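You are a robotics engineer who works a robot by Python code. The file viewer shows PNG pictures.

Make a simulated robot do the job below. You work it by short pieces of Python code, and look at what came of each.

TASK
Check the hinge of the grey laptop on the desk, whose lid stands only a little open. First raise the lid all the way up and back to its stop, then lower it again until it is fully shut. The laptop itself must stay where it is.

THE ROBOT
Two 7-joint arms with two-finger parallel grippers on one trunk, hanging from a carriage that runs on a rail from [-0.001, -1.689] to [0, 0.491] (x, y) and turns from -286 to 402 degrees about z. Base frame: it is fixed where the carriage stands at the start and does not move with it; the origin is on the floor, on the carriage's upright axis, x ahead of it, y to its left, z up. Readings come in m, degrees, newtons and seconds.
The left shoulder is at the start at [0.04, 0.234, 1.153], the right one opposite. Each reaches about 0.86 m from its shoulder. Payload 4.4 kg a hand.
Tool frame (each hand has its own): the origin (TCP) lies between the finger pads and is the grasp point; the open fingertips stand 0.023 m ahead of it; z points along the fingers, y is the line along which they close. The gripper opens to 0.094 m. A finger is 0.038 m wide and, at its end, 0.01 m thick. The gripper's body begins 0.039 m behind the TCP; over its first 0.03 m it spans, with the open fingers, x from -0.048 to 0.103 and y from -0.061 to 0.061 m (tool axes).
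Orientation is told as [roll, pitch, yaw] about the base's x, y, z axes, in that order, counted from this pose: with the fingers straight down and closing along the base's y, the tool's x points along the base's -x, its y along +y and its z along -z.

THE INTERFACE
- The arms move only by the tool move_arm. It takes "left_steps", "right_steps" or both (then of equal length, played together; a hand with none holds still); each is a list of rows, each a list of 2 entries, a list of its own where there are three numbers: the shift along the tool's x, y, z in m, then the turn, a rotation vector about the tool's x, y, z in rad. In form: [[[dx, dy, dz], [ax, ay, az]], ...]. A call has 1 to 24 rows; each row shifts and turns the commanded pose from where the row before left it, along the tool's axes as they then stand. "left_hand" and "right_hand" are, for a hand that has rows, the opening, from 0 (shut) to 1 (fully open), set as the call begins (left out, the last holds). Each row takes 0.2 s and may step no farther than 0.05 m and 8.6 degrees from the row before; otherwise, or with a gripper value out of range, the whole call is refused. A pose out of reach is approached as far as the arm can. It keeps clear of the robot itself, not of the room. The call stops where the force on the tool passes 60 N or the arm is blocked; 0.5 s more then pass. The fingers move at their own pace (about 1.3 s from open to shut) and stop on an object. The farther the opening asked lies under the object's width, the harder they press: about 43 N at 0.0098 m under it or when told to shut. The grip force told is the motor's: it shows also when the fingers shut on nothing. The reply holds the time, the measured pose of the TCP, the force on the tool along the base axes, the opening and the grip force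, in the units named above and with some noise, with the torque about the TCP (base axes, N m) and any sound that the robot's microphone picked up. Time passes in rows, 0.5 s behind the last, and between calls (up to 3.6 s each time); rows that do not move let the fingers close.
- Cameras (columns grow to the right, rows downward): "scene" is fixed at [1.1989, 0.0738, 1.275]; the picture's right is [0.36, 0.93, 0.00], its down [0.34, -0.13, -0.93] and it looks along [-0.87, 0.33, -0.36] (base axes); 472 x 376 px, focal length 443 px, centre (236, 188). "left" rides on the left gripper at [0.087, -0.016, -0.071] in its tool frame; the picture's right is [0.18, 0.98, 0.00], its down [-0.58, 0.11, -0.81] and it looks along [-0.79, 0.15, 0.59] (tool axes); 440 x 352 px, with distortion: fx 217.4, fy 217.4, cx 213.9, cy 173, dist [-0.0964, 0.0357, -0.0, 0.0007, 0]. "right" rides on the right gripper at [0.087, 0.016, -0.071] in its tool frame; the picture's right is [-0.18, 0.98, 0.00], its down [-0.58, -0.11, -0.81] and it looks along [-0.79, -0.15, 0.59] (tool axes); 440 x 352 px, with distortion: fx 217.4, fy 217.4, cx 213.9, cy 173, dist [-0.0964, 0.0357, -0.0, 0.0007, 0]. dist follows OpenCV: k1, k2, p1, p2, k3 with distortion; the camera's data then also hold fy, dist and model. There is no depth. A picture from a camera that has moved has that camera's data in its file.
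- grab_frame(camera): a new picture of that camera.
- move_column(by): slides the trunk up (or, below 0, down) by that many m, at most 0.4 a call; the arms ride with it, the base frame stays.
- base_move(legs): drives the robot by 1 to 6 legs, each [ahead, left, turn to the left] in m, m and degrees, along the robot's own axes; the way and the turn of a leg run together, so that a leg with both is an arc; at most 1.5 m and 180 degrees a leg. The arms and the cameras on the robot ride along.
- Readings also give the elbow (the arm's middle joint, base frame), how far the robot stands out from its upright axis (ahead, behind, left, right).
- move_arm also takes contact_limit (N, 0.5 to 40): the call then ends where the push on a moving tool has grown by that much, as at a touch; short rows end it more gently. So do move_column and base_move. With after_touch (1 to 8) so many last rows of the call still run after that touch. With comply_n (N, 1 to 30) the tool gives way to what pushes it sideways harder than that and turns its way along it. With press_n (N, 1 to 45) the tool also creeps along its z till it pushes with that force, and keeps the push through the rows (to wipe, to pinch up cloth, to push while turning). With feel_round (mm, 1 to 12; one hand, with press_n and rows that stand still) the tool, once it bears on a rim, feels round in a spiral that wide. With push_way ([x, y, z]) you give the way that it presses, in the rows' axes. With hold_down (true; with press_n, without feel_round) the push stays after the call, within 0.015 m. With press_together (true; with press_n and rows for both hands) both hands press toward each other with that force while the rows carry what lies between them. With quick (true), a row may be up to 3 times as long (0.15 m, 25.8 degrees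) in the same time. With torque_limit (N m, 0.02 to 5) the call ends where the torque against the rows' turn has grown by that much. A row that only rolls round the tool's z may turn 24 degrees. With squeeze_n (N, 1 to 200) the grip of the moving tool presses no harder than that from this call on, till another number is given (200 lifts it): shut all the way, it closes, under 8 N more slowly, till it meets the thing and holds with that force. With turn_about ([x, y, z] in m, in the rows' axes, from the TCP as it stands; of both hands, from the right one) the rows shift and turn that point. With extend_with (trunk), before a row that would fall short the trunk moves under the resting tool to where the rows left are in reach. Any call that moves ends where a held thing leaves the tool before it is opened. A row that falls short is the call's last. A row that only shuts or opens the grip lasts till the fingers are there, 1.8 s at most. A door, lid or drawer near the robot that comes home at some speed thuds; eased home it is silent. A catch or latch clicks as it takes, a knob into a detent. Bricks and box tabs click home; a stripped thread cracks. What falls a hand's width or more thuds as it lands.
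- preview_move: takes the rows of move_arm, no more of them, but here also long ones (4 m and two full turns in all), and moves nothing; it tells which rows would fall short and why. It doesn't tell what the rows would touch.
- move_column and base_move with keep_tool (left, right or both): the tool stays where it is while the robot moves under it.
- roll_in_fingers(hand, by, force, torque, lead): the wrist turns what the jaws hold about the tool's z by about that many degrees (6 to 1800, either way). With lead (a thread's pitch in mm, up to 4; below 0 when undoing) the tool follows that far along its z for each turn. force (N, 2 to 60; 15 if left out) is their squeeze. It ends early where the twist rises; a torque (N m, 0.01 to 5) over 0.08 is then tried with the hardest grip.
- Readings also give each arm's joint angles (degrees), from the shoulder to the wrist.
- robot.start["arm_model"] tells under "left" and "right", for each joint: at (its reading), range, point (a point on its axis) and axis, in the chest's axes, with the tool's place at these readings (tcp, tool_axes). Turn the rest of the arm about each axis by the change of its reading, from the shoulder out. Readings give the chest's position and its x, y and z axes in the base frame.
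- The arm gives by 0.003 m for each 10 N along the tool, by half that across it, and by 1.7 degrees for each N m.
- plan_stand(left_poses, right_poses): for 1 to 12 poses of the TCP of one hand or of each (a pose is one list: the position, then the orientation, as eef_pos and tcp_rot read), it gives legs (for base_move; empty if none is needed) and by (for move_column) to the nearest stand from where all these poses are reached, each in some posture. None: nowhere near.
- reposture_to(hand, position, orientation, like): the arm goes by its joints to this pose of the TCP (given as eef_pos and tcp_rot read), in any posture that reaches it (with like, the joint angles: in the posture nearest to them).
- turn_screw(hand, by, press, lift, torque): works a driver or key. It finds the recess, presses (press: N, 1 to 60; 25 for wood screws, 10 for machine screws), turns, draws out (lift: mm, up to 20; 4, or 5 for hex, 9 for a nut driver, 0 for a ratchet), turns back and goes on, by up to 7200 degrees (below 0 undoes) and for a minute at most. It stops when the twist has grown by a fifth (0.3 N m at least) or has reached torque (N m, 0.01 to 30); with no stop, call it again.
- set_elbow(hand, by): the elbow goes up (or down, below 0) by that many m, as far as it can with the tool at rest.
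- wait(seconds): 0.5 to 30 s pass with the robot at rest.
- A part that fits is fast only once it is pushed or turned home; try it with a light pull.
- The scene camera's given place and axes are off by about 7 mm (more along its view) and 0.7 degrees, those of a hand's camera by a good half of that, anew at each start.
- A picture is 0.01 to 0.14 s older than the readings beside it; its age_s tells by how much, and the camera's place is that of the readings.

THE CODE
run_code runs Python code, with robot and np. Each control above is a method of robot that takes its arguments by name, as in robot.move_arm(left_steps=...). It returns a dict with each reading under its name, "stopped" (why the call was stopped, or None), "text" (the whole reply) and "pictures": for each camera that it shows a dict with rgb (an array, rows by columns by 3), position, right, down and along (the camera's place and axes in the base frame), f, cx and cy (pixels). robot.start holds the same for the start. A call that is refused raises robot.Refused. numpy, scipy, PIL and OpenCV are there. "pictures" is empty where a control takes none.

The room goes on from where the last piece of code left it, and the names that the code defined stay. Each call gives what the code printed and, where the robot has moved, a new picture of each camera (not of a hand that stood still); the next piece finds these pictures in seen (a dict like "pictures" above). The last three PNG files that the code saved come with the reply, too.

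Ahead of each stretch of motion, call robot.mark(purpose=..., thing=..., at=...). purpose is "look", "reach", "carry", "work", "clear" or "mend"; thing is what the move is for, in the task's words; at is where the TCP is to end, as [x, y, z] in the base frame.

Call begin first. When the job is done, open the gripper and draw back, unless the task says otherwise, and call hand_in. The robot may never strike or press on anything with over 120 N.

Request:
begin()

```text
The code runs in /workdir/runs/start0.
time_s: 0.0
left_eef_pos: [0.3033, 0.4534, 1.1216]
left_tcp_rot: [0.0, 0.0, 0.0]
left_ft_force: [0.2, 0.4, -0.7]
left_wrist_torque: [-0.01, -0.02, 0.01]
left_gripper_width: 0.094
left_finger_force: 0.1
left_joint angles: [26.1, 114.9, -17.0, 127.9, 114.3, -85.0, 27.5]
left_elbow: [0.0038, 0.576, 1.3027]
right_eef_pos: [0.5939, 0.0497, 1.1876]
right_tcp_rot: [0.0, 0.0, 0.0]
right_ft_force: [0.4, -0.1, 0.4]
right_wrist_torque: [-0.04, 0.02, -0.03]
right_gripper_width: 0.0938
right_finger_force: 0.1
right_joint angles: [101.9, -1.8, -73.5, 54.0, -89.5, 110.0, -122.3]
right_elbow: [0.399, -0.192, 1.2395]
trunk travel left (down, up): [-0.29, 0.48]
robot x, y, heading: [0.0024, 0.0003, -0.3]
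stands out: [0.647, 0.094, 0.659, 0.295]
chest position: [-0.0, 0.0008, 1.1537]
chest axes: [[1.0, 0.0, 0.0], [0.0, 1.0, 0.0], [0.0, 0.0, 1.0]]
at 0 s; pictures: scene, right, left
```

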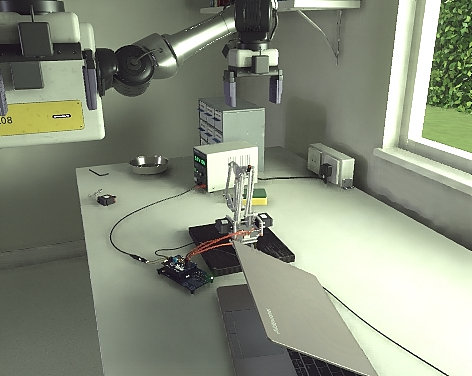

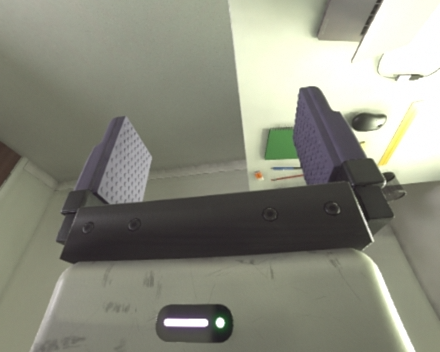

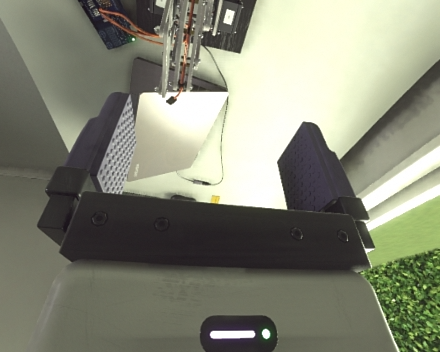

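```python
from PIL import Image
import cv2
P=robot.start['pictures']
for k,v in P.items():
    print(k,{a:(np.round(b,4).tolist() if a not in('rgb','model') else None) for a,b in v.items()})
    Image.fromarray(v['rgb']).resize((v['rgb'].shape[1]*3,v['rgb'].shape[0]*3),Image.LANCZOS).save(f's_{k}.png')
print(robot.start['arm_model'])
print(robot.start.keys())
```

```text
scene {'position': [1.1989, 0.0738, 1.275], 'right': [0.3555, 0.9347, 0.0], 'down': [0.3353, -0.1276, -0.9334], 'along': [-0.8724, 0.3318, -0.3588], 'f': 443.3, 'cx': 236.0, 'cy': 188.0, 'age_s': 0.083, 'rgb': None}
right {'position': [0.5068, 0.0668, 1.2583], 'right': [0.1834, 0.983, 0.0007], 'down': [0.5816, -0.1091, 0.8062], 'along': [0.7925, -0.1474, -0.5917], 'f': 217.4, 'cx': 213.9, 'cy': 173.0, 'fy': 217.4, 'dist': [-0.0964, 0.0357, -0.0, 0.0007, 0.0], 'model': None, 'age_s': 0.097, 'rgb': None}
left {'position': [0.2162, 0.4367, 1.1939], 'right': [-0.1837, 0.983, 0.0003], 'down': [0.5816, 0.1085, 0.8062], 'along': [0.7925, 0.1482, -0.5916], 'f': 217.4, 'cx': 213.9, 'cy': 173.0, 'fy': 217.4, 'dist': [-0.0964, 0.0357, -0.0, 0.0007, 0.0], 'model': None, 'age_s': 0.09, 'rgb': None}
{'left': {'at': [26.1, 114.88, -16.98, 127.88, 114.33, -84.98, 27.51], 'range': [[-66.0, 170.0], [-23.0, 147.0], [-147.0, 147.0], [2.0, 144.0], [-164.0, 164.0], [-115.0, 115.0], [-172.0, 172.0]], 'point': [[0.04, 0.1614, 0.0], [0.04, 0.2344, 0.0], [0.0192, 0.3363, 0.0425], [0.0012, 0.5779, 0.1472], [0.1074, 0.5548, 0.1509], [0.3029, 0.4529, 0.1315], [0.3029, 0.4529, 0.0765]], 'axis': [[0.0, -1.0, 0.0], [0.898, 0.0, 0.44], [0.1851, -0.9072, -0.3777], [0.1195, 0.4023, -0.9077], [-0.8835, 0.4601, 0.0876], [-0.4619, -0.887, 0.0], [0.0, 0.0, 1.0]], 'slides': [False, False, False, False, False, False, False], 'tcp': [0.3029, 0.4529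, -0.0305], 'tool_axes': [[-1.0, -0.0001, 0.0], [-0.0001, 1.0, 0.0], [0.0, 0.0, -1.0]]}, 'right': {'at': [101.92, -1.82, -73.49, 54.03, -89.54, 109.95, -122.34], 'range': [[-66.0, 170.0], [-23.0, 147.0], [-147.0, 147.0], [2.0, 144.0], [-164.0, 164.0], [-115.0, 115.0], [-172.0, 172.0]], 'point': [[0.04, -0.1614, 0.0], [0.04, -0.2343, 0.0], [0.1499, -0.2308, 0.0232], [0.4035, -0.1925, 0.0859], [0.4822, -0.1266, 0.1216], [0.5935, 0.0492, 0.1972], [0.5935, 0.0492, 0.1422]], 'axis': [[0.0, -1.0, 0.0], [0.2066, 0.0, -0.9784], [0.9779, 0.0317, 0.2065], [-0.1893, -0.284, 0.9399], [0.5028, 0.7942, 0.3412], [-0.8449, 0.5348, 0.0], [0.0, 0.0, -1.0]], 'slides': [False, False, False, False, False, False, False], 'tcp': [0.5935, 0.0492, 0.0352], 'tool_axes': [[-1.0, -0.0002, 0.0], [-0.0002, 1.0, 0.0], [0.0, 0.0, -1.0]]}}
dict_keys(['stopped', 'text', 'time_s', 'left_eef_pos', 'left_tcp_rot', 'left_ft_force', 'left_wrist_torque', 'left_gripper_width', 'left_finger_force', 'left_joint angles', 'left_elbow', 'right_eef_pos', 'right_tcp_rot', 'right_ft_force', 'right_wrist_torque', 'right_gripper_width', 'right_finger_force', 'right_joint angles', 'right_elbow', 'trunk travel left (down, up)', 'robot x, y, heading', 'stands out', 'chest position', 'chest axes', 'pictures', 'arm_model'])
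at 0 s; pictures: s_scene.png, s_right.png, s_left.png
```

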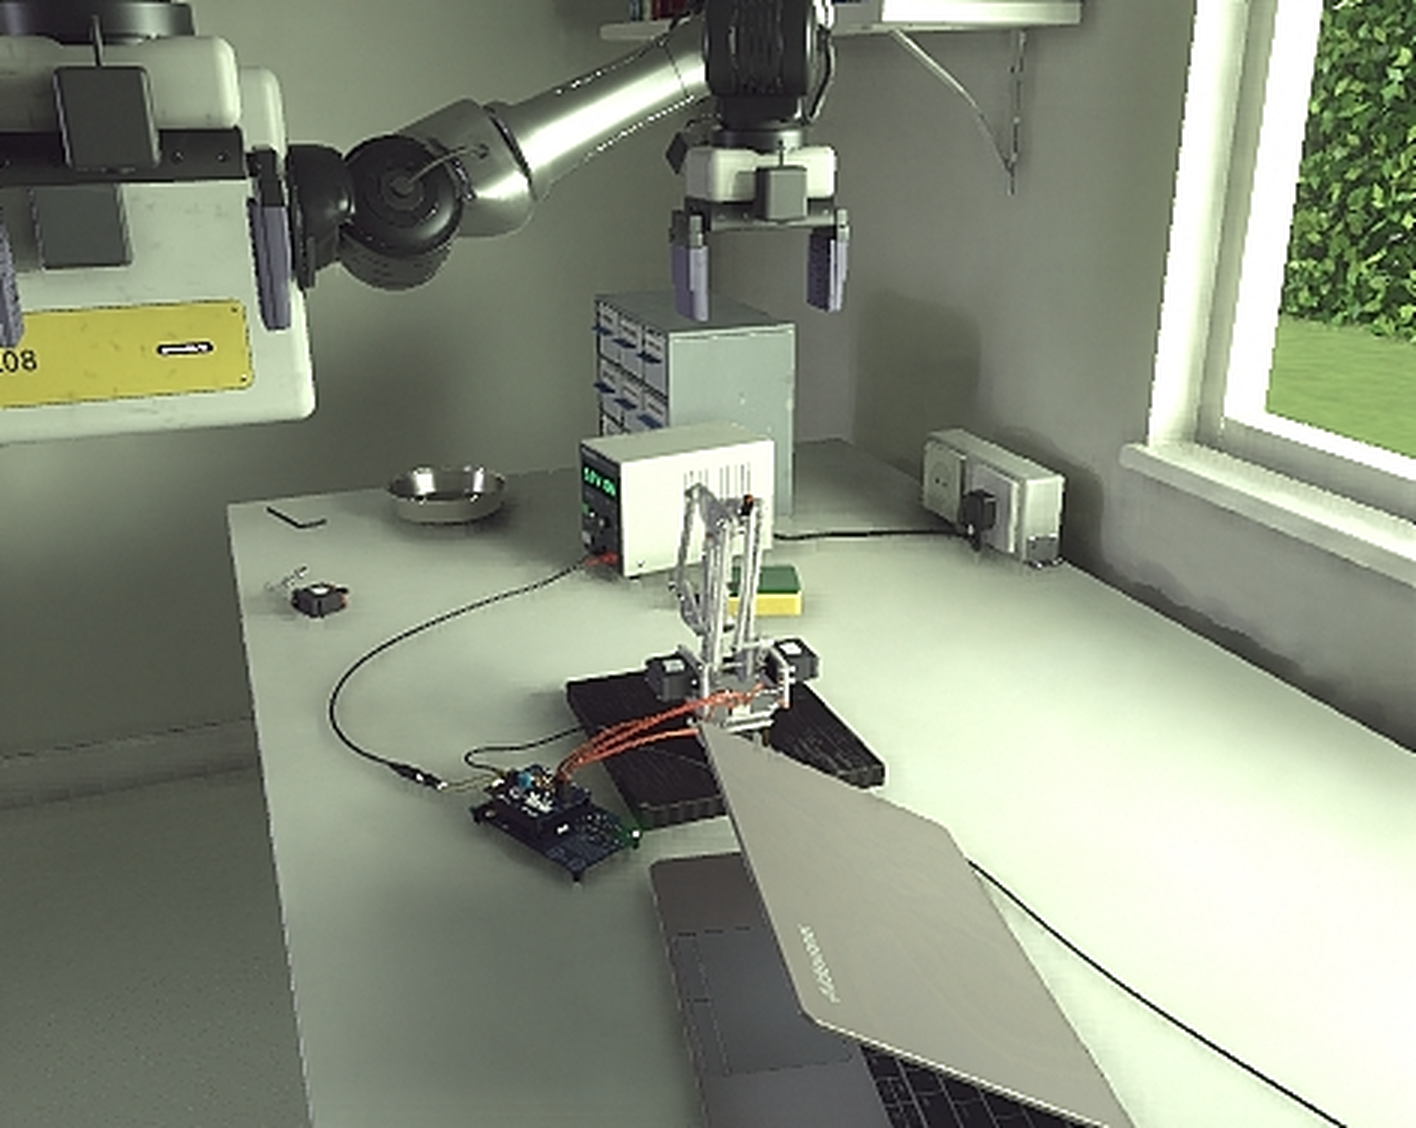

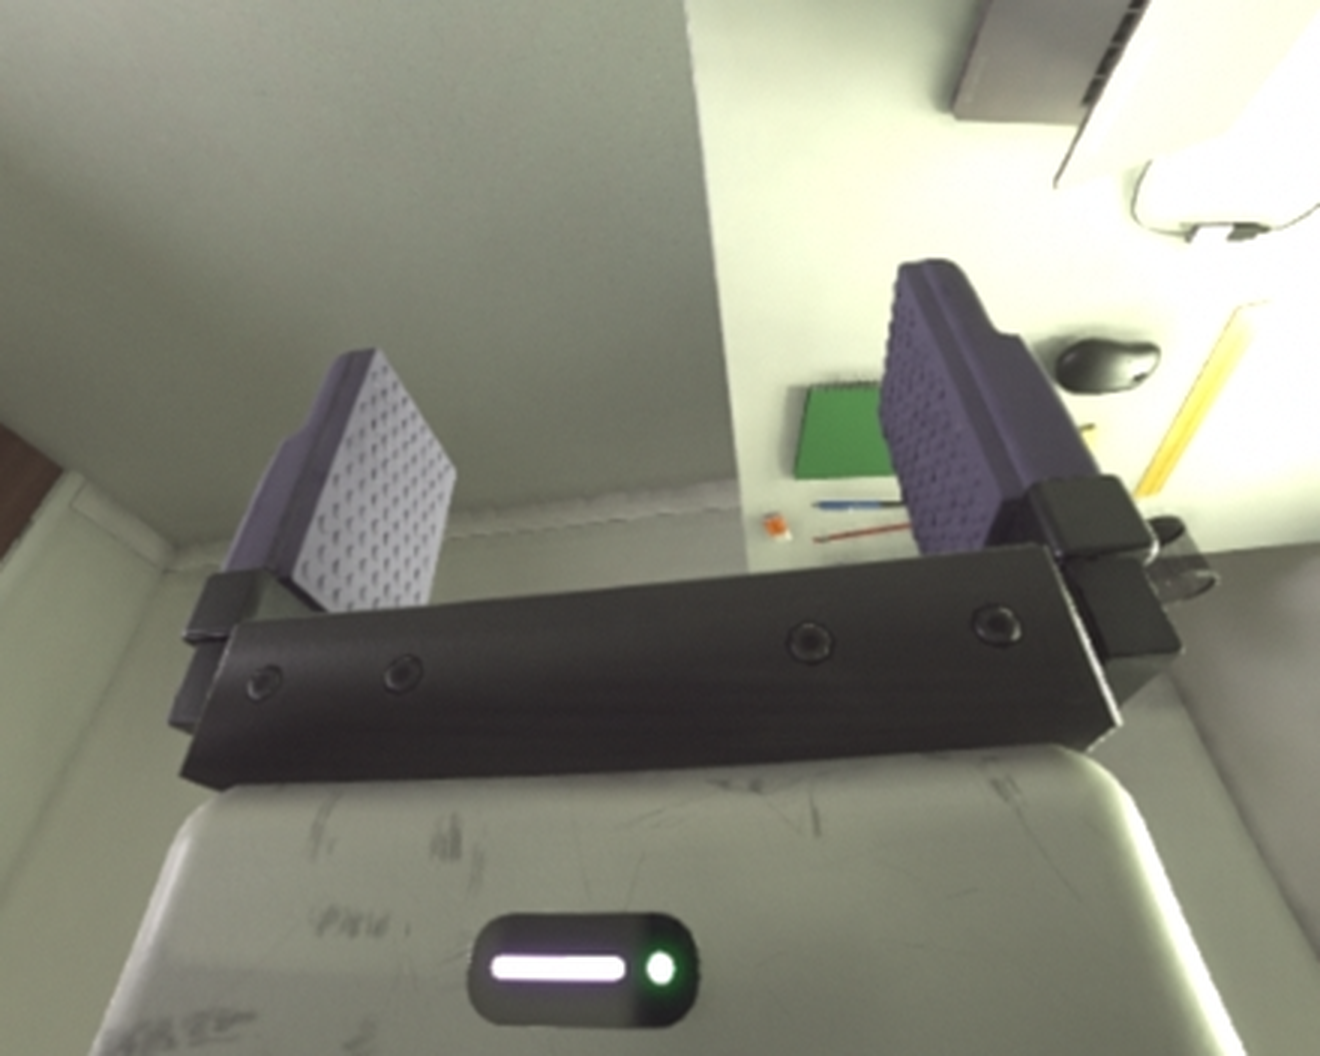

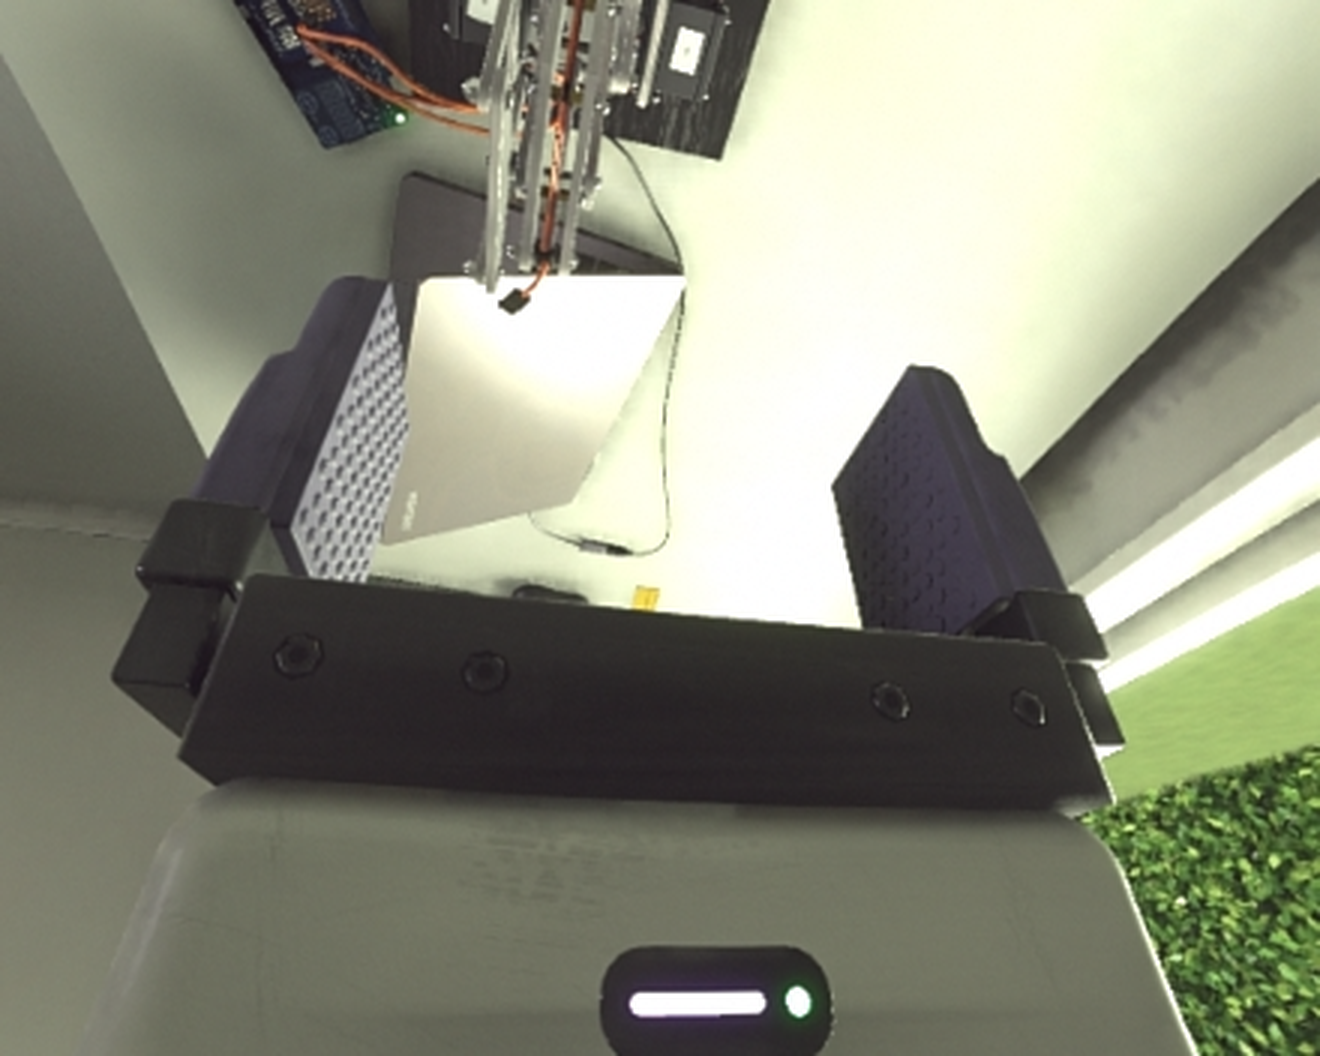

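```python
from scipy.spatial.transform import Rotation as Rot
from PIL import ImageDraw
def grab(cam,n=6):
    ims=[]
    for i in range(n):
        r=robot.grab_frame(camera=cam); p=r['pictures'][cam]; ims.append(p['rgb'].astype(float))
    p=dict(p); p['rgb']=np.clip(np.mean(ims,0),0,255).astype(np.uint8); return p
def ray(p,u,v):
    if 'dist' in p:
        K=np.array([[p['f'],0,p['cx']],[0,p['fy'],p['cy']],[0,0,1.]])
        x,y=cv2.undistortPoints(np.array([[[u,v]]],float),K,np.array(p['dist'],float))[0,0]
    else: x,y=(u-p['cx'])/p['f'],(v-p['cy'])/p['f']
    d=x*np.array(p['right'])+y*np.array(p['down'])+np.array(p['along'])
    return np.array(p['position'],float),d/np.linalg.norm(d)
def proj(p,X):
    X=np.atleast_2d(X)-np.array(p['position'])
    c=np.stack([X@np.array(p['right']),X@np.array(p['down']),X@np.array(p['along'])],1)
    x,y=c[:,0]/c[:,2],c[:,1]/c[:,2]
    if 'dist' in p:
        k1,k2,p1,p2,k3=p['dist']; r2=x*x+y*y; s=1+k1*r2+k2*r2**2+k3*r2**3
        x,y=x*s+2*p1*x*y+p2*(r2+2*x*x),y*s+p1*(r2+2*y*y)+2*p2*x*y
    return np.stack([p['cx']+p['f']*x,p['cy']+p.get('fy',p['f'])*y],1)
def tri(rays):
    A=np.zeros((3,3));b=np.zeros(3)
    for o,d in rays:
        M=np.eye(3)-np.outer(d,d);A+=M;b+=M@o
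    X=np.linalg.solve(A,b)
    return X,[float(np.linalg.norm(np.cross(X-o,d))) for o,d in rays]
def onz(p,u,v,z):
    o,d=ray(p,u,v); return o+d*(z-o[2])/d[2]
def crop(p,box,s,name,gamma=1.0,pts=None,grid=10):
    im=(255*(p['rgb']/255.)**gamma).astype(np.uint8)
    x0,y0,x1,y1=box
    I=Image.fromarray(im[y0:y1,x0:x1]).resize(((x1-x0)*s,(y1-y0)*s),Image.BICUBIC)
    D=ImageDraw.Draw(I)
    for x in range((x0//grid+1)*grid,x1,grid):
        X=(x-x0+.5)*s; D.line([X,0,X,8],fill='red'); D.text((X-8,9),str(x),fill='red')
    for y in range((y0//grid+1)*grid,y1,grid):
        Y=(y-y0+.5)*s; D.line([0,Y,8,Y],fill='red'); D.text((10,Y-5),str(y),fill='red')
    if pts is not None:
        for u,v in pts:
            X=(u-x0+.5)*s;Y=(v-y0+.5)*s; D.ellipse([X-1.5,Y-1.5,X+1.5,Y+1.5],fill='red')
    I.save(name)
A={c:grab(c) for c in('scene','left','right')}
crop(A['scene'],(200,220,400,376),7,'a.png',0.8)
crop(A['left'],(110,40,250,200),8,'b.png')
crop(A['right'],(300,0,440,100),9,'c.png',2.0)
print(tri([ray(A['scene'],233,242),ray(A['left'],139.5,93)]))
print(tri([ray(A['scene'],268.5,340),ray(A['left'],127.5,181.5),ray(A['right'],351.5,63)]))
print(tri([ray(A['scene'],315,275),ray(A['left'],228,92)]))
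print(tri([ray(A['scene'],216,287),ray(A['left'],134.5,57)]))
```

```text
(array([0.4577312 , 0.34801972, 0.8553004 ]), [0.001149261670117422, 0.0011492616701174203])
(array([0.74760979, 0.29127101, 0.85710328]), [0.0022951446852886226, 0.0022879008290056595, 0.00301005019309137])
(array([0.4903102 , 0.52251406, 0.75795714]), [0.0023681162314195103, 0.0023681162314196664])
(array([0.44678936, 0.31512794, 0.75061748]), [7.887840867749006e-05, 7.887840867752833e-05])
at 0 s; pictures: a.png, b.png, c.png
```

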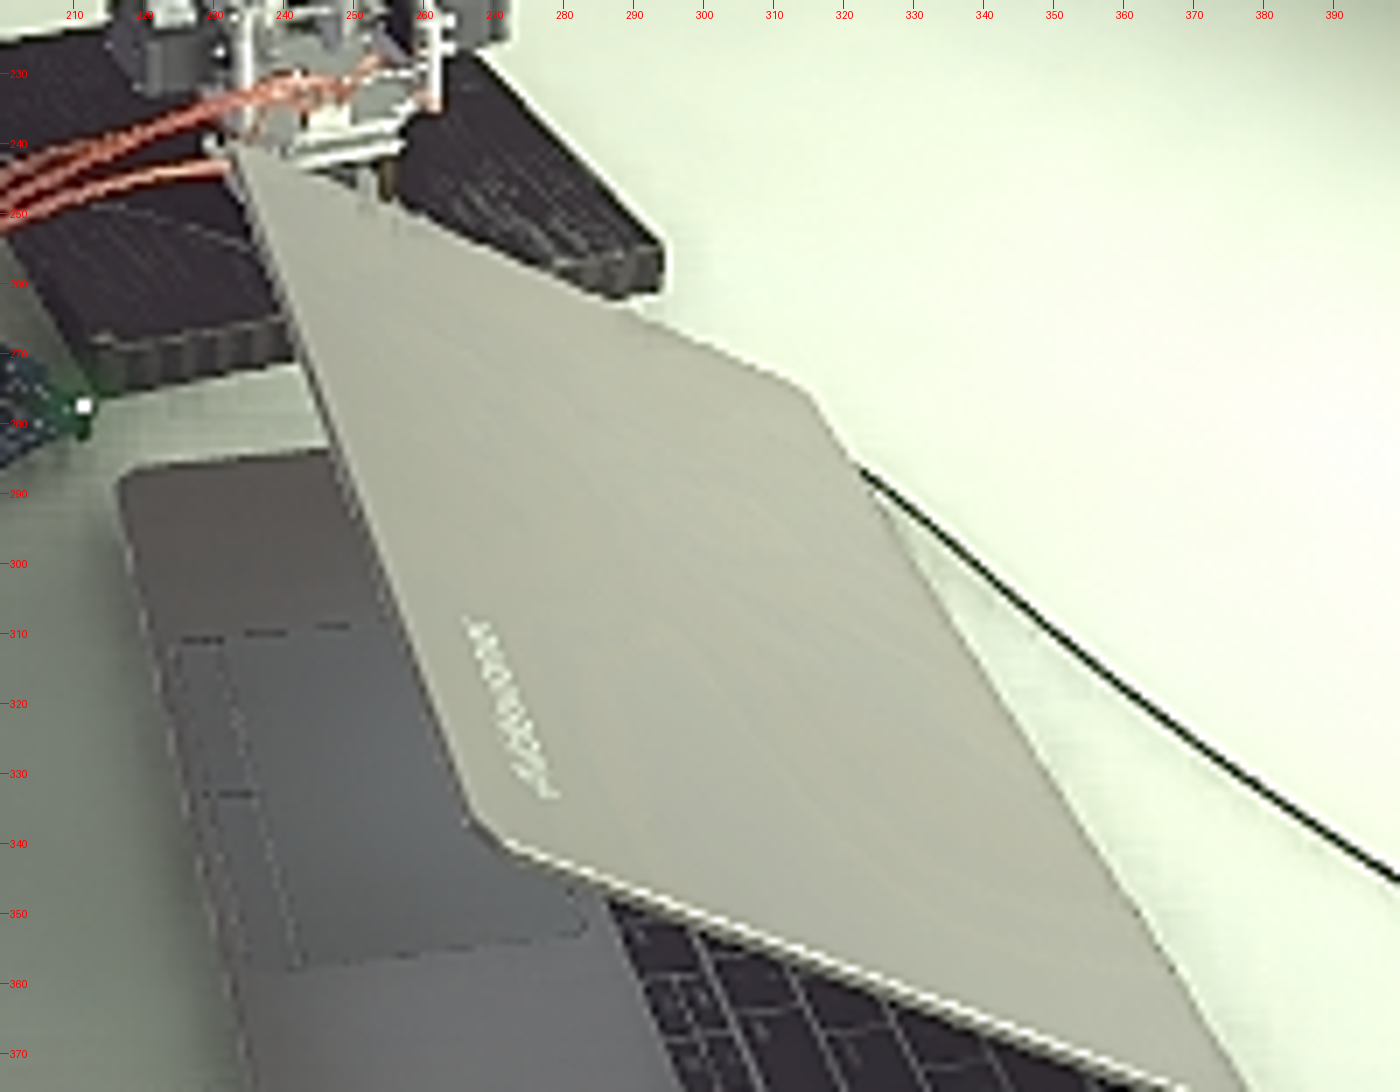

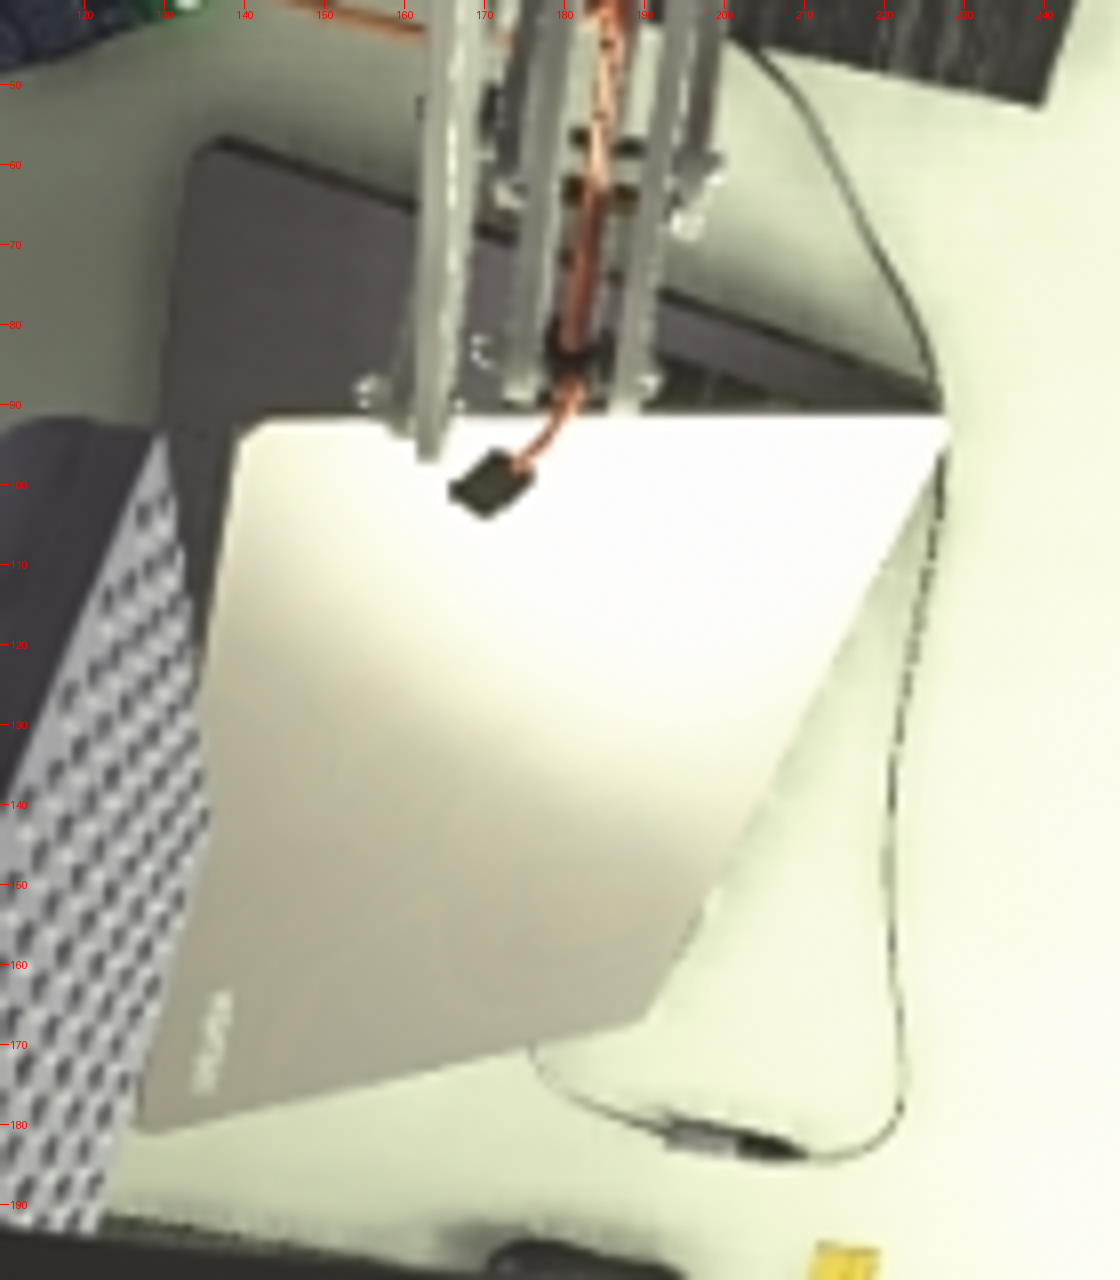

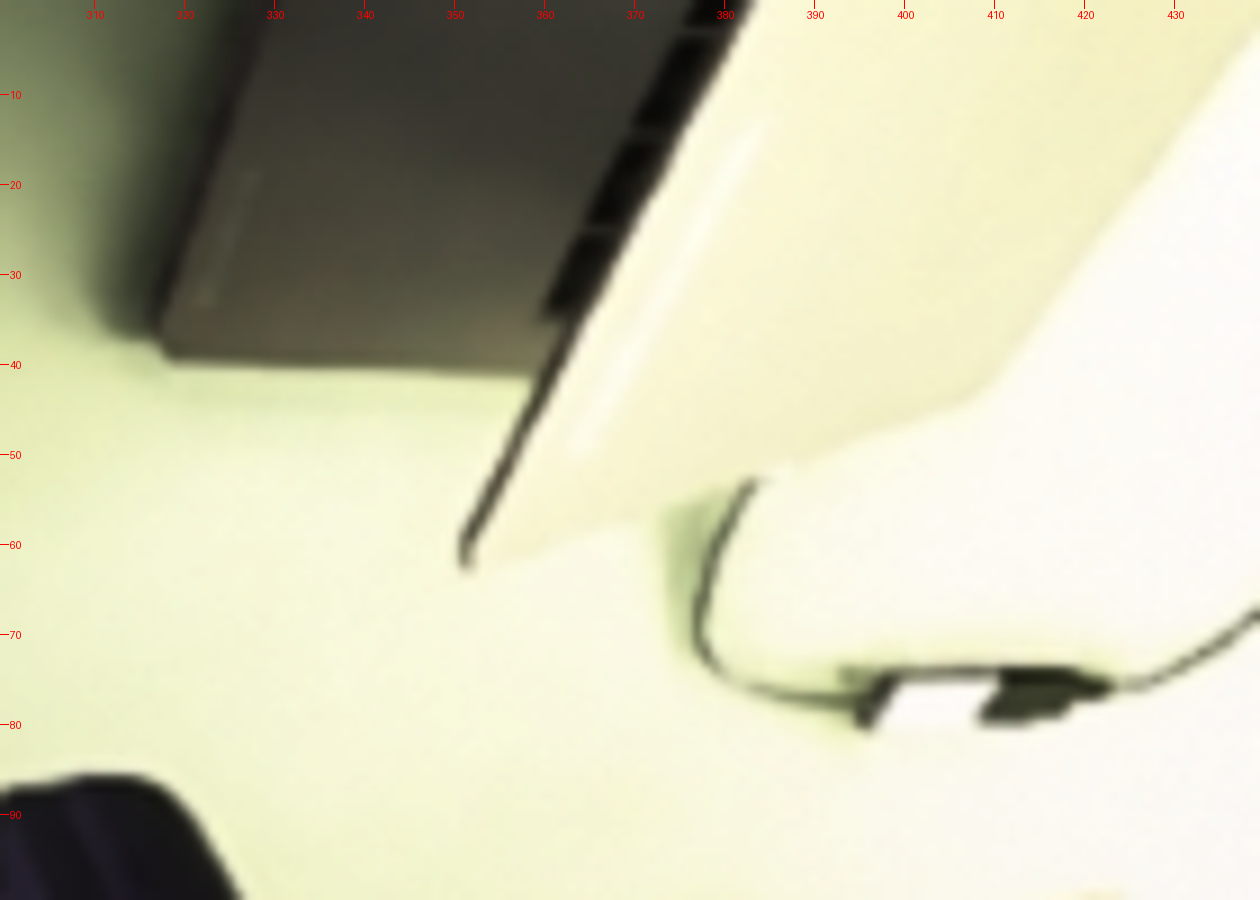

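```python
from scipy.optimize import least_squares
def cv_(pts,x0,y0,s): return [(x0+X/s-.5,y0+Y/s-.5) for X,Y in pts]
E=[]
def add(p,cam,edge,pts,k=0): E.append((p,cam,edge,np.array(pts,float),k))
S=lambda q:cv_(q,200,220,7); Lf=lambda q:cv_(q,110,40,8); Rr=lambda q:cv_(q,300,0,9)
add(A['scene'],'scene','lf',S([(258,220),(310,370),(400,620),(462,790)]))
add(A['scene'],'scene','l-',S([(350,188),(500,252),(600,296),(770,373)]))
add(A['scene'],'scene','lb',S([(835,432),(942,600),(1102,850),(1250,1083)]))
add(A['scene'],'scene','l+',S([(540,846),(800,941),(1170,1077)]))
add(A['scene'],'scene','bf',S([(122,510),(183,790),(246,1080)]))
add(A['scene'],'scene','b-',S([(150,467),(320,450)]))
add(A['left'],'left','l-',Lf([(290,417),(700,415),(900,414)]))
add(A['left'],'left','lf',Lf([(234,470),(207,650),(165,930),(140,1090)]))
add(A['left'],'left','l+',Lf([(180,1129),(400,1075),(620,1024)]))
add(A['left'],'left','lb',Lf([(660,990),(760,800),(900,530)]))
add(A['left'],'left','bf',Lf([(187,185),(162,400)]))
add(A['left'],'left','b-',Lf([(240,155),(400,211),(700,316)]))
add(A['right'],'right','lf',Rr([(480,530),(620,265),(750,15)]))
add(A['right'],'right','l+',Rr([(500,563),(700,497),(950,408)]))
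add(A['right'],'right','lb',Rr([(1010,365),(1130,203),(1245,45)]))
add(A['right'],'right','b+',Rr([(200,365),(510,376)]))
add(A['right'],'right','bf',Rr([(175,320),(275,20)]))
def frame(x):
    yaw=x[3]; return np.array([np.cos(yaw),np.sin(yaw),0]),np.array([-np.sin(yaw),np.cos(yaw),0]),np.array([0,0,1.])
def edges(x):
    B=x[:3];u,v,w=frame(x);W,L,th,bz,bf=x[4:9]
    d=-v*np.cos(th)+w*np.sin(th)
    a,b=B-u*W/2,B+u*W/2
    a0=np.r_[a[:2],bz];b0=np.r_[b[:2],bz]
    return {'lb':(a,b),'lf':(a+d*L,b+d*L),'l-':(a,a+d*L),'l+':(b,b+d*L),'bf':(a0-v*bf,b0-v*bf),'b-':(a0,a0-v*bf),'b+':(b0,b0-v*bf)}
CI={'scene':0,'left':1,'right':2}
def camfix(p,c):
    M=np.array([p['right'],p['down'],p['along']]).T
    q=dict(p); q['position']=np.array(p['position'])+M@c[:3]
    M2=M@Rot.from_rotvec(c[3:]).as_matrix()
    q['right'],q['down'],q['along']=M2.T; return q
SG=np.r_[[.004,.004,.006],[np.radians(.4)]*3,[.0025]*3,[np.radians(.25)]*3,[.0025]*3,[np.radians(.25)]*3]
def res(x):
    ed=edges(x);r=[]
    for p,cam,e,pts,k in E:
        q=camfix(p,x[9+6*CI[cam]:15+6*CI[cam]])
        a,b=ed[e];n=np.cross(a-q['position'],b-q['position']);n/=np.linalg.norm(n)
        for uv in pts: r.append(ray(q,*uv)[1]@n*p['f']/0.5)
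    return np.r_[r,x[9:]/SG]
x0=np.r_[.635,.495,.758,np.radians(-11),.3,.205,np.radians(29),.75,.21,np.zeros(18)]
f=least_squares(res,x0,x_scale=.01);X=f.x
sd=np.sqrt(np.diag(np.linalg.inv(f.jac.T@f.jac)))
print(np.round(X[:9],4),np.degrees(X[[3,6]]),np.round(sd[:9],4),np.round(X[9:]/SG,1),np.round(f.fun[:-18],1))
for k,v in edges(X).items(): print(k,np.round(v,3).tolist())
sc=camfix(A['scene'],X[9:15]);lc=camfix(A['left'],X[15:21]);rc=camfix(A['right'],X[21:27])
print('arm top',tri([ray(sc,748/3,505/3),ray(lc,170,100)]))
print('board corner',tri([ray(sc,294,254.5),ray(lc,239.5,52.5)]))
print('led',tri([ray(sc,211.5,277.5),ray(lc,133,39)]))
for n,(u,v) in {'edge1':(76,168),'edge2':(103,375),'wall':(355,188),'wall2':(471,251),'cab':(322,287),'cab2':(447,375)}.items(): print(n,onz(sc,u,v,.74))
print(onz(rc,229,0,.74),onz(rc,249,190,.74),'mouse',onz(rc,370,122,.75),'plug',onz(rc,405,77,.745))
```

```text
[ 0.6349  0.4965  0.7532 -0.1953  0.299   0.2078  0.5241  0.7491  0.2153] [-11.18968094  30.02940914] [0.0025 0.0031 0.0044 0.004  0.002  0.0022 0.0058 0.0043 0.0017] [-0.   1.7  0.7  0.5  0.2  0.9 -0.   0.1  0.3  0.7  0.8  0.  -0.   0.7
 -1.   0.2  0.3  0.4] [-0.3  0.1 -0.1 -0.4 -0.1  0.2  0.2 -0.5  0.1 -0.1 -0.5 -0.7  0.4  0.4
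  0.2 -0.4  0.6  1.7 -0.5 -0.6  0.8  0.1  0.3 -0.4 -0.4  0.1  0.9 -1.1
 -0.3 -0.2  0.7  0.2  0.1 -0.2 -0.3  0.1 -0.2 -0.4  0.9  0.2  0.5  0.3
  0.1  0.3  0.4  0.2  0.6 -0.6 -0.2 -1.8 -0.9]
lb [[0.488, 0.526, 0.753], [0.782, 0.468, 0.753]]
lf [[0.453, 0.349, 0.857], [0.747, 0.291, 0.857]]
l- [[0.488, 0.526, 0.753], [0.453, 0.349, 0.857]]
l+ [[0.782, 0.468, 0.753], [0.747, 0.291, 0.857]]
bf [[0.446, 0.314, 0.749], [0.74, 0.256, 0.749]]
b- [[0.488, 0.526, 0.749], [0.446, 0.314, 0.749]]
b+ [[0.782, 0.468, 0.749], [0.74, 0.256, 0.749]]
arm top (array([0.37739102, 0.41625408, 0.97314959]), [0.0017600975600475543, 0.001760097560047789])
board corner (array([0.39755515, 0.52338882, 0.75567481]), [2.7955197678876946e-05, 2.795519767886949e-05])
led (array([0.41097515, 0.31693207, 0.74941902]), [0.0004625133157068582, 0.00046251331570694367])
edge1 [-0.52452017  0.07902466  0.74      ]
edge2 [0.6047372  0.07273493 0.74      ]
wall [0.05064876 0.93710362 0.74      ]
wall2 [0.51522301 0.9432346  0.74      ]
cab [0.51717612 0.5267192  0.74      ]
cab2 [0.80315808 0.58021554 0.74      ]
[0.63669324 0.0744195  0.74      ] [1.36143578 0.07111038 0.74      ] mouse [1.01663473 0.46913902 0.75      ] plug [0.87376996 0.50715397 0.745     ]
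at 0 s; pictures: none, as the robot has not moved
```

```python
R0=np.diag([-1.,1,-1])
def rpy2R(r): return Rot.from_euler('xyz',r,degrees=True).as_matrix()@R0
def R2rpy(R): return Rot.from_matrix(R@R0).as_euler('xyz',degrees=True)
U,V,Wz=frame(X); H=X[:3].copy()
def dvec(a): a=np.radians(a); return -V*np.cos(a)+Wz*np.sin(a)
def nvec(a): a=np.radians(a); return V*np.sin(a)+Wz*np.cos(a)
def Rtool(phi): return np.array([-U,nvec(phi),-dvec(phi)]).T
poses=[list(H+0.208*dvec(t))+list(R2rpy(Rtool(p))) for t,p in[(30,40),(60,60),(90,90),(120,115),(135,125),(150,135),(0,90)]]
r=robot.plan_stand(left_poses=poses); print(r['text'] if isinstance(r,dict) and 'text' in r else r)
AM=robot.start['arm_model']
def fk(side,q,cpos,cyaw):
    m=AM[side];R=np.eye(3);t=np.zeros(3);pts=[]
    for i in range(7):
        p=np.array(m['point'][i]);a=np.array(m['axis'][i]);pts.append(R@p+t)
        Ri=Rot.from_rotvec(a/np.linalg.norm(a)*np.radians(q[i]-m['at'][i])).as_matrix()
        t=t+R@(p-Ri@p);R=R@Ri
    C=Rot.from_euler('z',cyaw,degrees=True).as_matrix()
    return C@(R@np.array(m['tcp'])+t)+cpos,C@R@np.array(m['tool_axes']).T,np.array(pts)@C.T+cpos
def ik(side,p,R,q0,cpos,cyaw):
    rg=np.array(AM[side]['range'])
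    def f(q):
        a,b,_=fk(side,q,cpos,cyaw); return np.r_[(a-p)*1000,Rot.from_matrix(b@R.T).as_rotvec()*300,(q-q0)*0.02]
    s=least_squares(f,np.clip(q0,rg[:,0]+.1,rg[:,1]-.1),bounds=(rg[:,0],rg[:,1])); return s.x,np.linalg.norm(s.fun[:6])
for cy,cyaw in[(.25,-25),(.25,-20)]:
    cp=np.array([0,cy,1.153]);q=np.array(AM['left']['at']);print(cy,cyaw)
    for ps in poses:
        q,e=ik('left',np.array(ps[:3]),rpy2R(ps[3:]),q,cp,cyaw);pt=fk('left',q,cp,cyaw)[2]
        print(np.round(q),round(e,1),'elbow',np.round(pt[3],2),'wrist',np.round(pt[5],2))
crop(A['scene'],(180,0,400,90),6,'a.png',0.8)
crop(A['scene'],(170,130,320,290),7,'b.png',1)
```

```text
legs: [[0.0001, 0.3747, 0.0], [0.0, 0.0, -30.0]]
by: -0.1
0.25 -25
[  80.   36. -107.   90.   65. -115.   70.] 0.0 elbow [0.5  0.49 1.09] wrist [0.58 0.2  0.96]
[  87.   56.  -99.  103.   71. -106.   60.] 0.0 elbow [0.47 0.61 1.14] wrist [0.6  0.32 1.07]
[ 87.  76. -91.  99.  89. -86.  37.] 0.0 elbow [0.39 0.72 1.15] wrist [0.63 0.5  1.12]
[ 80.  83. -91.  79. 116. -76.   4.] 0.0 elbow [0.36 0.75 1.14] wrist [0.67 0.67 1.08]
[ 73.  81. -91.  64. 131. -78. -13.] 0.0 elbow [0.37 0.74 1.13] wrist [0.68 0.73 1.03]
[ 63.  73. -89.  41. 146. -88. -30.] 0.0 elbow [0.4  0.71 1.09] wrist [0.69 0.79 0.97]
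[ 65.  47. -92.  90.  72. -70.  60.] 0.0 elbow [0.47 0.57 1.04] wrist [0.59 0.29 0.92]
0.25 -20
[  80.   29. -106.   85.   64. -115.   67.] 0.0 elbow [0.49 0.49 1.08] wrist [0.58 0.2  0.96]
[  86.   48.  -97.   98.   70. -106.   58.] 0.0 elbow [0.46 0.61 1.13] wrist [0.6  0.32 1.07]
[ 85.  68. -88.  95.  88. -88.  36.] 0.0 elbow [0.39 0.71 1.14] wrist [0.63 0.5  1.12]
[ 75.  75. -83.  75. 113. -79.   5.] 0.0 elbow [0.35 0.75 1.12] wrist [0.67 0.67 1.08]
[ 69.  72. -81.  60. 126. -82. -11.] 0.0 elbow [0.36 0.74 1.11] wrist [0.68 0.73 1.03]
[ 62.  64. -77.  35. 135. -92. -27.] 0.0 elbow [0.39 0.7  1.07] wrist [0.69 0.79 0.97]
[ 61.  40. -85.  85.  69. -75.  56.] 0.0 elbow [0.45 0.57 1.01] wrist [0.59 0.29 0.92]
at 0 s; pictures: scene, a.png, b.png
```

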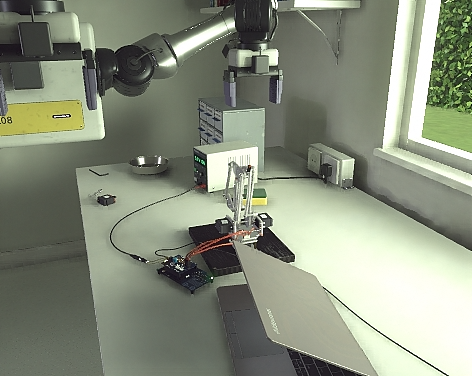

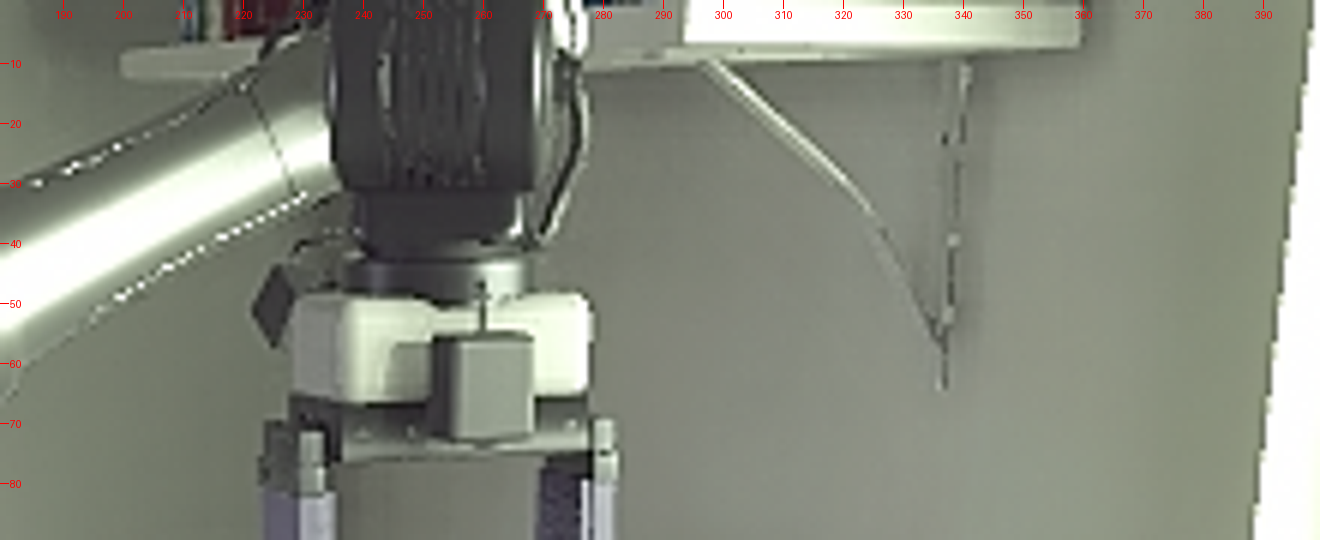

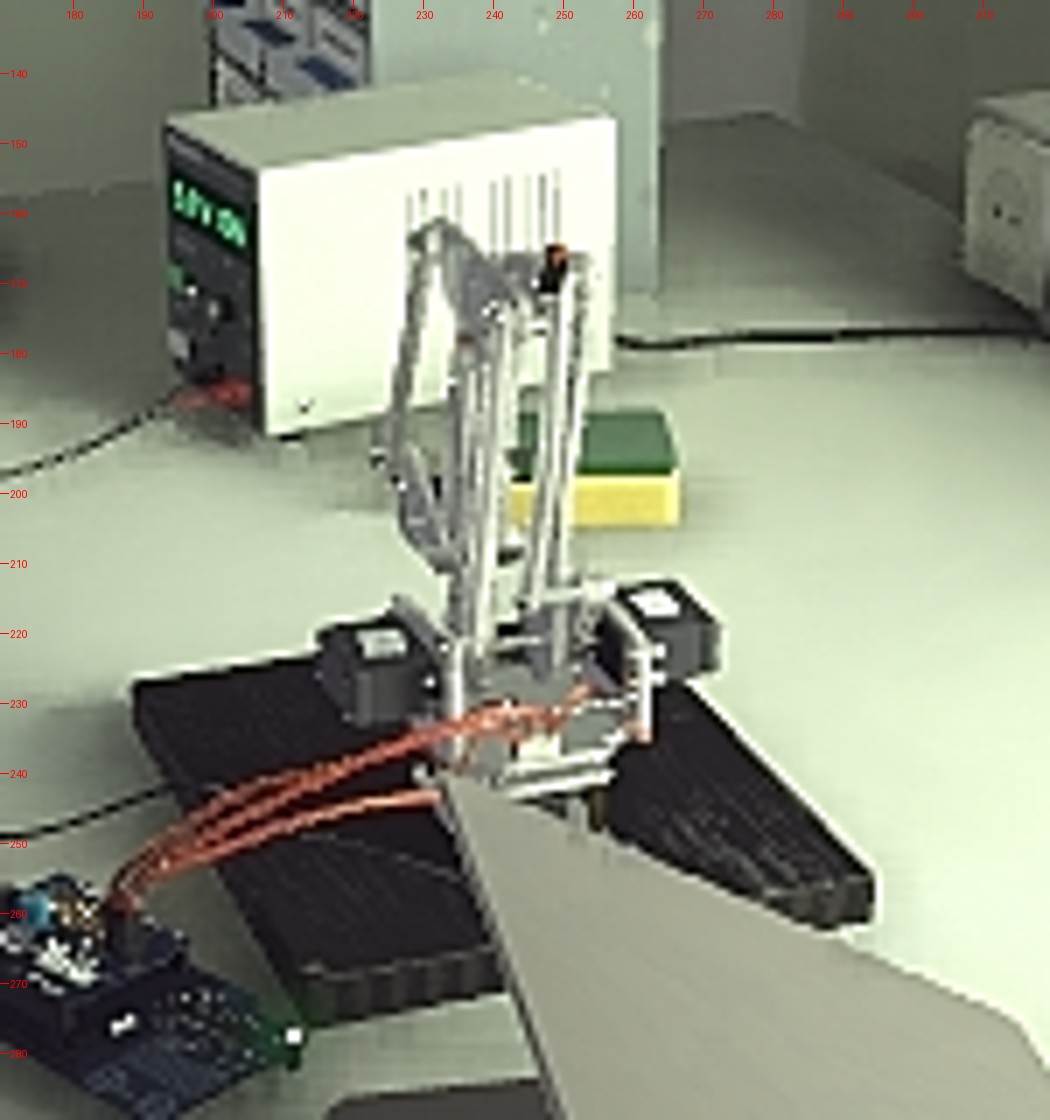

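```python
r=robot.preview_move(left_steps=[[[-0.25,-0.15,0.2],[-0.6,0,0]]]); print(r)
toy=np.array([[0.378,0.416,0.98],[0.375,0.385,0.985],[0.33,0.41,0.97]])
def segd(a,b,P):
    t=np.clip((P-a)@(b-a)/((b-a)@(b-a)),0,1); return np.min(np.linalg.norm(a+np.outer(t,b-a)-P,axis=1))
def clear(pt): return min(segd(pt[1],pt[3],toy),segd(pt[3],pt[5],toy))
for cy,cyaw,dz,uu in[(.25,-25,0,0),(.25,-25,0.08,0),(.2,-25,0,-.03),(.2,-35,0,0),(.25,-35,0,0),(.3,-35,0,0),(.3,-35,0.08,0),(.3,-45,0,0)]:
    cp=np.array([0,cy,1.153+dz]);q=np.array(AM['left']['at']);print(cy,cyaw,dz,uu)
    for t,p,rad in[(30,50,.25),(30,50,.208),(90,90,.208),(135,125,.208),(150,135,.208),(0,75,.208)]:
        q,e=ik('left',H+uu*U+rad*dvec(t),Rtool(p),q,cp,cyaw);pt=fk('left',q,cp,cyaw)[2]
        print('  ',t,np.round(q),round(e,1),'elbow',np.round(pt[3],2),round(clear(pt),3))
```

```text
{'stopped': None, 'text': 'every row is in reach', 'every row is in reach': '', 'pictures': {}}
0.25 -25 0 0
   30 [  78.   36.  -96.   92.   66. -115.   70.] 0.0 elbow [0.5  0.49 1.08] 0.138
   30 [  76.   40.  -98.   93.   64. -112.   68.] 0.0 elbow [0.5  0.52 1.08] 0.144
   90 [ 81.  76. -84.  99.  87. -88.  37.] 0.0 elbow [0.39 0.72 1.14] 0.243
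   135 [ 65.  81. -81.  64. 129. -80. -12.] 0.0 elbow [0.37 0.74 1.12] 0.247
   150 [ 57.  72. -79.  41. 141. -89. -28.] 0.0 elbow [0.39 0.71 1.08] 0.228
   0 [ 63.  42. -89.  88.  63. -86.  64.] 0.0 elbow [0.47 0.54 1.02] 0.122
0.25 -25 0.08 0
   30 [  62.   33.  -84.   85.   51. -115.   64.] 0.0 elbow [0.48 0.48 1.08] 0.145
   30 [  60.   37.  -85.   85.   49. -111.   63.] 0.0 elbow [0.47 0.51 1.08] 0.142
   90 [ 59.  73. -69.  96.  81. -82.  36.] 0.0 elbow [0.39 0.71 1.17] 0.283
   135 [ 39.  73. -55.  56. 122. -79. -17.] 0.0 elbow [0.37 0.72 1.14] 0.287
   150 [ 49.  56. -55.  13. 122. -97. -40.] 0.3 elbow [0.43 0.63 1.09] 0.227
   0 [ 44.  35. -68.  77.  47. -88.  54.] 0.0 elbow [0.43 0.52 1.01] 0.096
0.2 -25 0 -0.03
   30 [  77.   45.  -97.  104.   66. -115.   73.] 0.0 elbow [0.49 0.5  1.09] 0.136
   30 [  76.   49.  -99.  104.   63. -111.   71.] 0.0 elbow [0.48 0.53 1.08] 0.143
   90 [ 84.  85. -88. 104.  88. -86.  33.] 0.0 elbow [0.35 0.7  1.15] 0.236
   135 [ 71.  86. -91.  62. 133. -81. -20.] 0.0 elbow [0.34 0.71 1.13] 0.234
   150 [ 59.  75. -89.  37. 148. -92. -36.] 0.0 elbow [0.38 0.67 1.09] 0.207
   0 [ 61.  51. -90.  98.  62. -84.  66.] 0.0 elbow [0.46 0.54 1.03] 0.117
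0.2 -35 0 0
   30 [  73.   58.  -92.  106.   65. -115.   73.] 0.0 elbow [0.52 0.49 1.09] 0.134
   30 [  71.   62.  -94.  106.   62. -111.   70.] 0.0 elbow [0.5  0.52 1.08] 0.138
   90 [ 82.  97. -88. 103.  90. -84.  30.] 0.0 elbow [0.37 0.69 1.16] 0.217
   135 [  81.   95. -107.   59.  139.  -81.  -25.] 0.0 elbow [0.38 0.68 1.14] 0.212
   150 [ 50.  81. -96.  28. 164. -95. -44.] 0.0 elbow [0.43 0.63 1.09] 0.179
   0 [ 59.  63. -90. 100.  64. -80.  67.] 0.0 elbow [0.49 0.53 1.05] 0.121
0.25 -35 0 0
   30 [  76.   51.  -95.  101.   68. -115.   75.] 0.0 elbow [0.53 0.49 1.09] 0.142
   30 [  74.   55.  -97.  102.   65. -111.   73.] 0.0 elbow [0.52 0.52 1.08] 0.147
   90 [ 84.  92. -89. 105.  89. -85.  37.] 0.0 elbow [0.4  0.72 1.15] 0.227
   135 [  84.   96. -107.   69.  136.  -76.  -17.] 0.0 elbow [0.37 0.73 1.15] 0.229
   150 [  71.   87. -113.   48.  161.  -83.  -37.] 0.0 elbow [0.42 0.7  1.12] 0.216
   0 [  76.   54. -111.   97.   71.  -73.   74.] 0.0 elbow [0.52 0.52 1.08] 0.146
0.3 -35 0 0
   30 [  78.   43.  -97.   95.   71. -115.   77.] 0.0 elbow [0.54 0.5  1.09] 0.15
   30 [  76.   47.  -98.   97.   68. -112.   75.] 0.0 elbow [0.53 0.52 1.08] 0.157
   90 [ 84.  87. -89. 107.  88. -86.  44.] 0.0 elbow [0.42 0.74 1.15] 0.242
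   135 [  82.   95. -104.   76.  133.  -71.  -10.] 0.0 elbow [0.38 0.78 1.15] 0.248
   150 [  74.   89. -111.   59.  156.  -75.  -30.] 0.0 elbow [0.41 0.76 1.13] 0.242
   0 [  79.   46. -115.   92.   76.  -72.   76.] 0.0 elbow [0.53 0.52 1.09] 0.158
0.3 -35 0.08 0
   30 [  61.   40.  -84.   88.   56. -115.   72.] 0.0 elbow [0.51 0.49 1.09] 0.168
   30 [  59.   44.  -85.   89.   55. -111.   71.] 0.0 elbow [0.51 0.52 1.09] 0.17
   90 [ 61.  84. -77. 104.  83. -76.  44.] 0.0 elbow [0.43 0.74 1.21] 0.298
   135 [ 49.  89. -85.  70. 144. -62. -21.] 0.0 elbow [0.41 0.76 1.21] 0.306
   150 [ 39.  79. -84.  47. 161. -75. -38.] 0.0 elbow [0.43 0.73 1.16] 0.289
   0 [ 57.  44. -93.  81.  62. -76.  70.] 0.0 elbow [0.5  0.52 1.07] 0.158
0.3 -45 0 0
   30 [  75.   58.  -94.  104.   72. -115.   81.] 0.0 elbow [0.56 0.5  1.09] 0.15
   30 [  73.   62.  -96.  105.   69. -111.   79.] 0.0 elbow [0.55 0.53 1.09] 0.155
   90 [ 86. 103. -91. 112.  89. -84.  43.] 0.0 elbow [0.42 0.74 1.16] 0.222
   135 [ 109.  114. -117.   79.  120.  -80.   -6.] 0.0 elbow [0.36 0.77 1.1 ] 0.221
   150 [ 123.  112. -134.   61.  130.  -86.  -20.] 0.0 elbow [0.38 0.75 1.07] 0.213
   0 [  89.   57. -131.  100.   77.  -64.   82.] 0.0 elbow [0.56 0.49 1.13] 0.168
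at 0 s; pictures: scene
```

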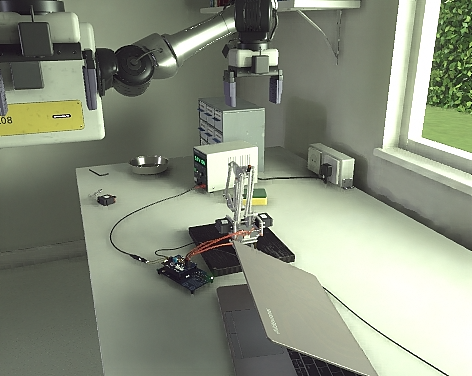

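```python
robot.mark(purpose="reach",thing="lid of the grey laptop",at=[0.508,0.497,1.122])
r=robot.base_move(legs=[[0,0.06,-15],[-0.062,0.235,-20]]);print(r['text']);last=r
```

```text
time_s: 3.0
left_eef_pos: [0.5094, 0.4879, 1.1231]
left_tcp_rot: [0.1, 0.0, -35.3]
left_ft_force: [0.1, -0.6, -0.1]
left_wrist_torque: [0.01, 0.03, -0.01]
left_gripper_width: 0.094
left_finger_force: 0.0
left_joint angles: [26.1, 114.9, -17.0, 127.9, 114.3, -85.0, 27.5]
left_elbow: [0.3329, 0.7624, 1.2961]
right_eef_pos: [0.5119, -0.0109, 1.1879]
right_tcp_rot: [0.0, 0.2, -35.3]
right_ft_force: [0.2, -1.5, 0.6]
right_wrist_torque: [0.01, -0.03, -0.01]
right_gripper_width: 0.0938
right_finger_force: 0.1
right_joint angles: [101.9, -1.8, -73.5, 54.0, -89.5, 110.0, -122.3]
right_elbow: [0.2167, -0.1005, 1.2362]
trunk travel left (down, up): [-0.29, 0.48]
robot x, y, heading: [-0.0011, 0.2914, -35.0]
stands out: [0.647, 0.094, 0.66, 0.295]
chest position: [0.0004, 0.293, 1.1536]
chest axes: [[0.816, -0.578, 0.0], [0.578, 0.816, 0.0005], [-0.0003, -0.0004, 1.0]]
at 3 s; pictures: scene, right, left
```

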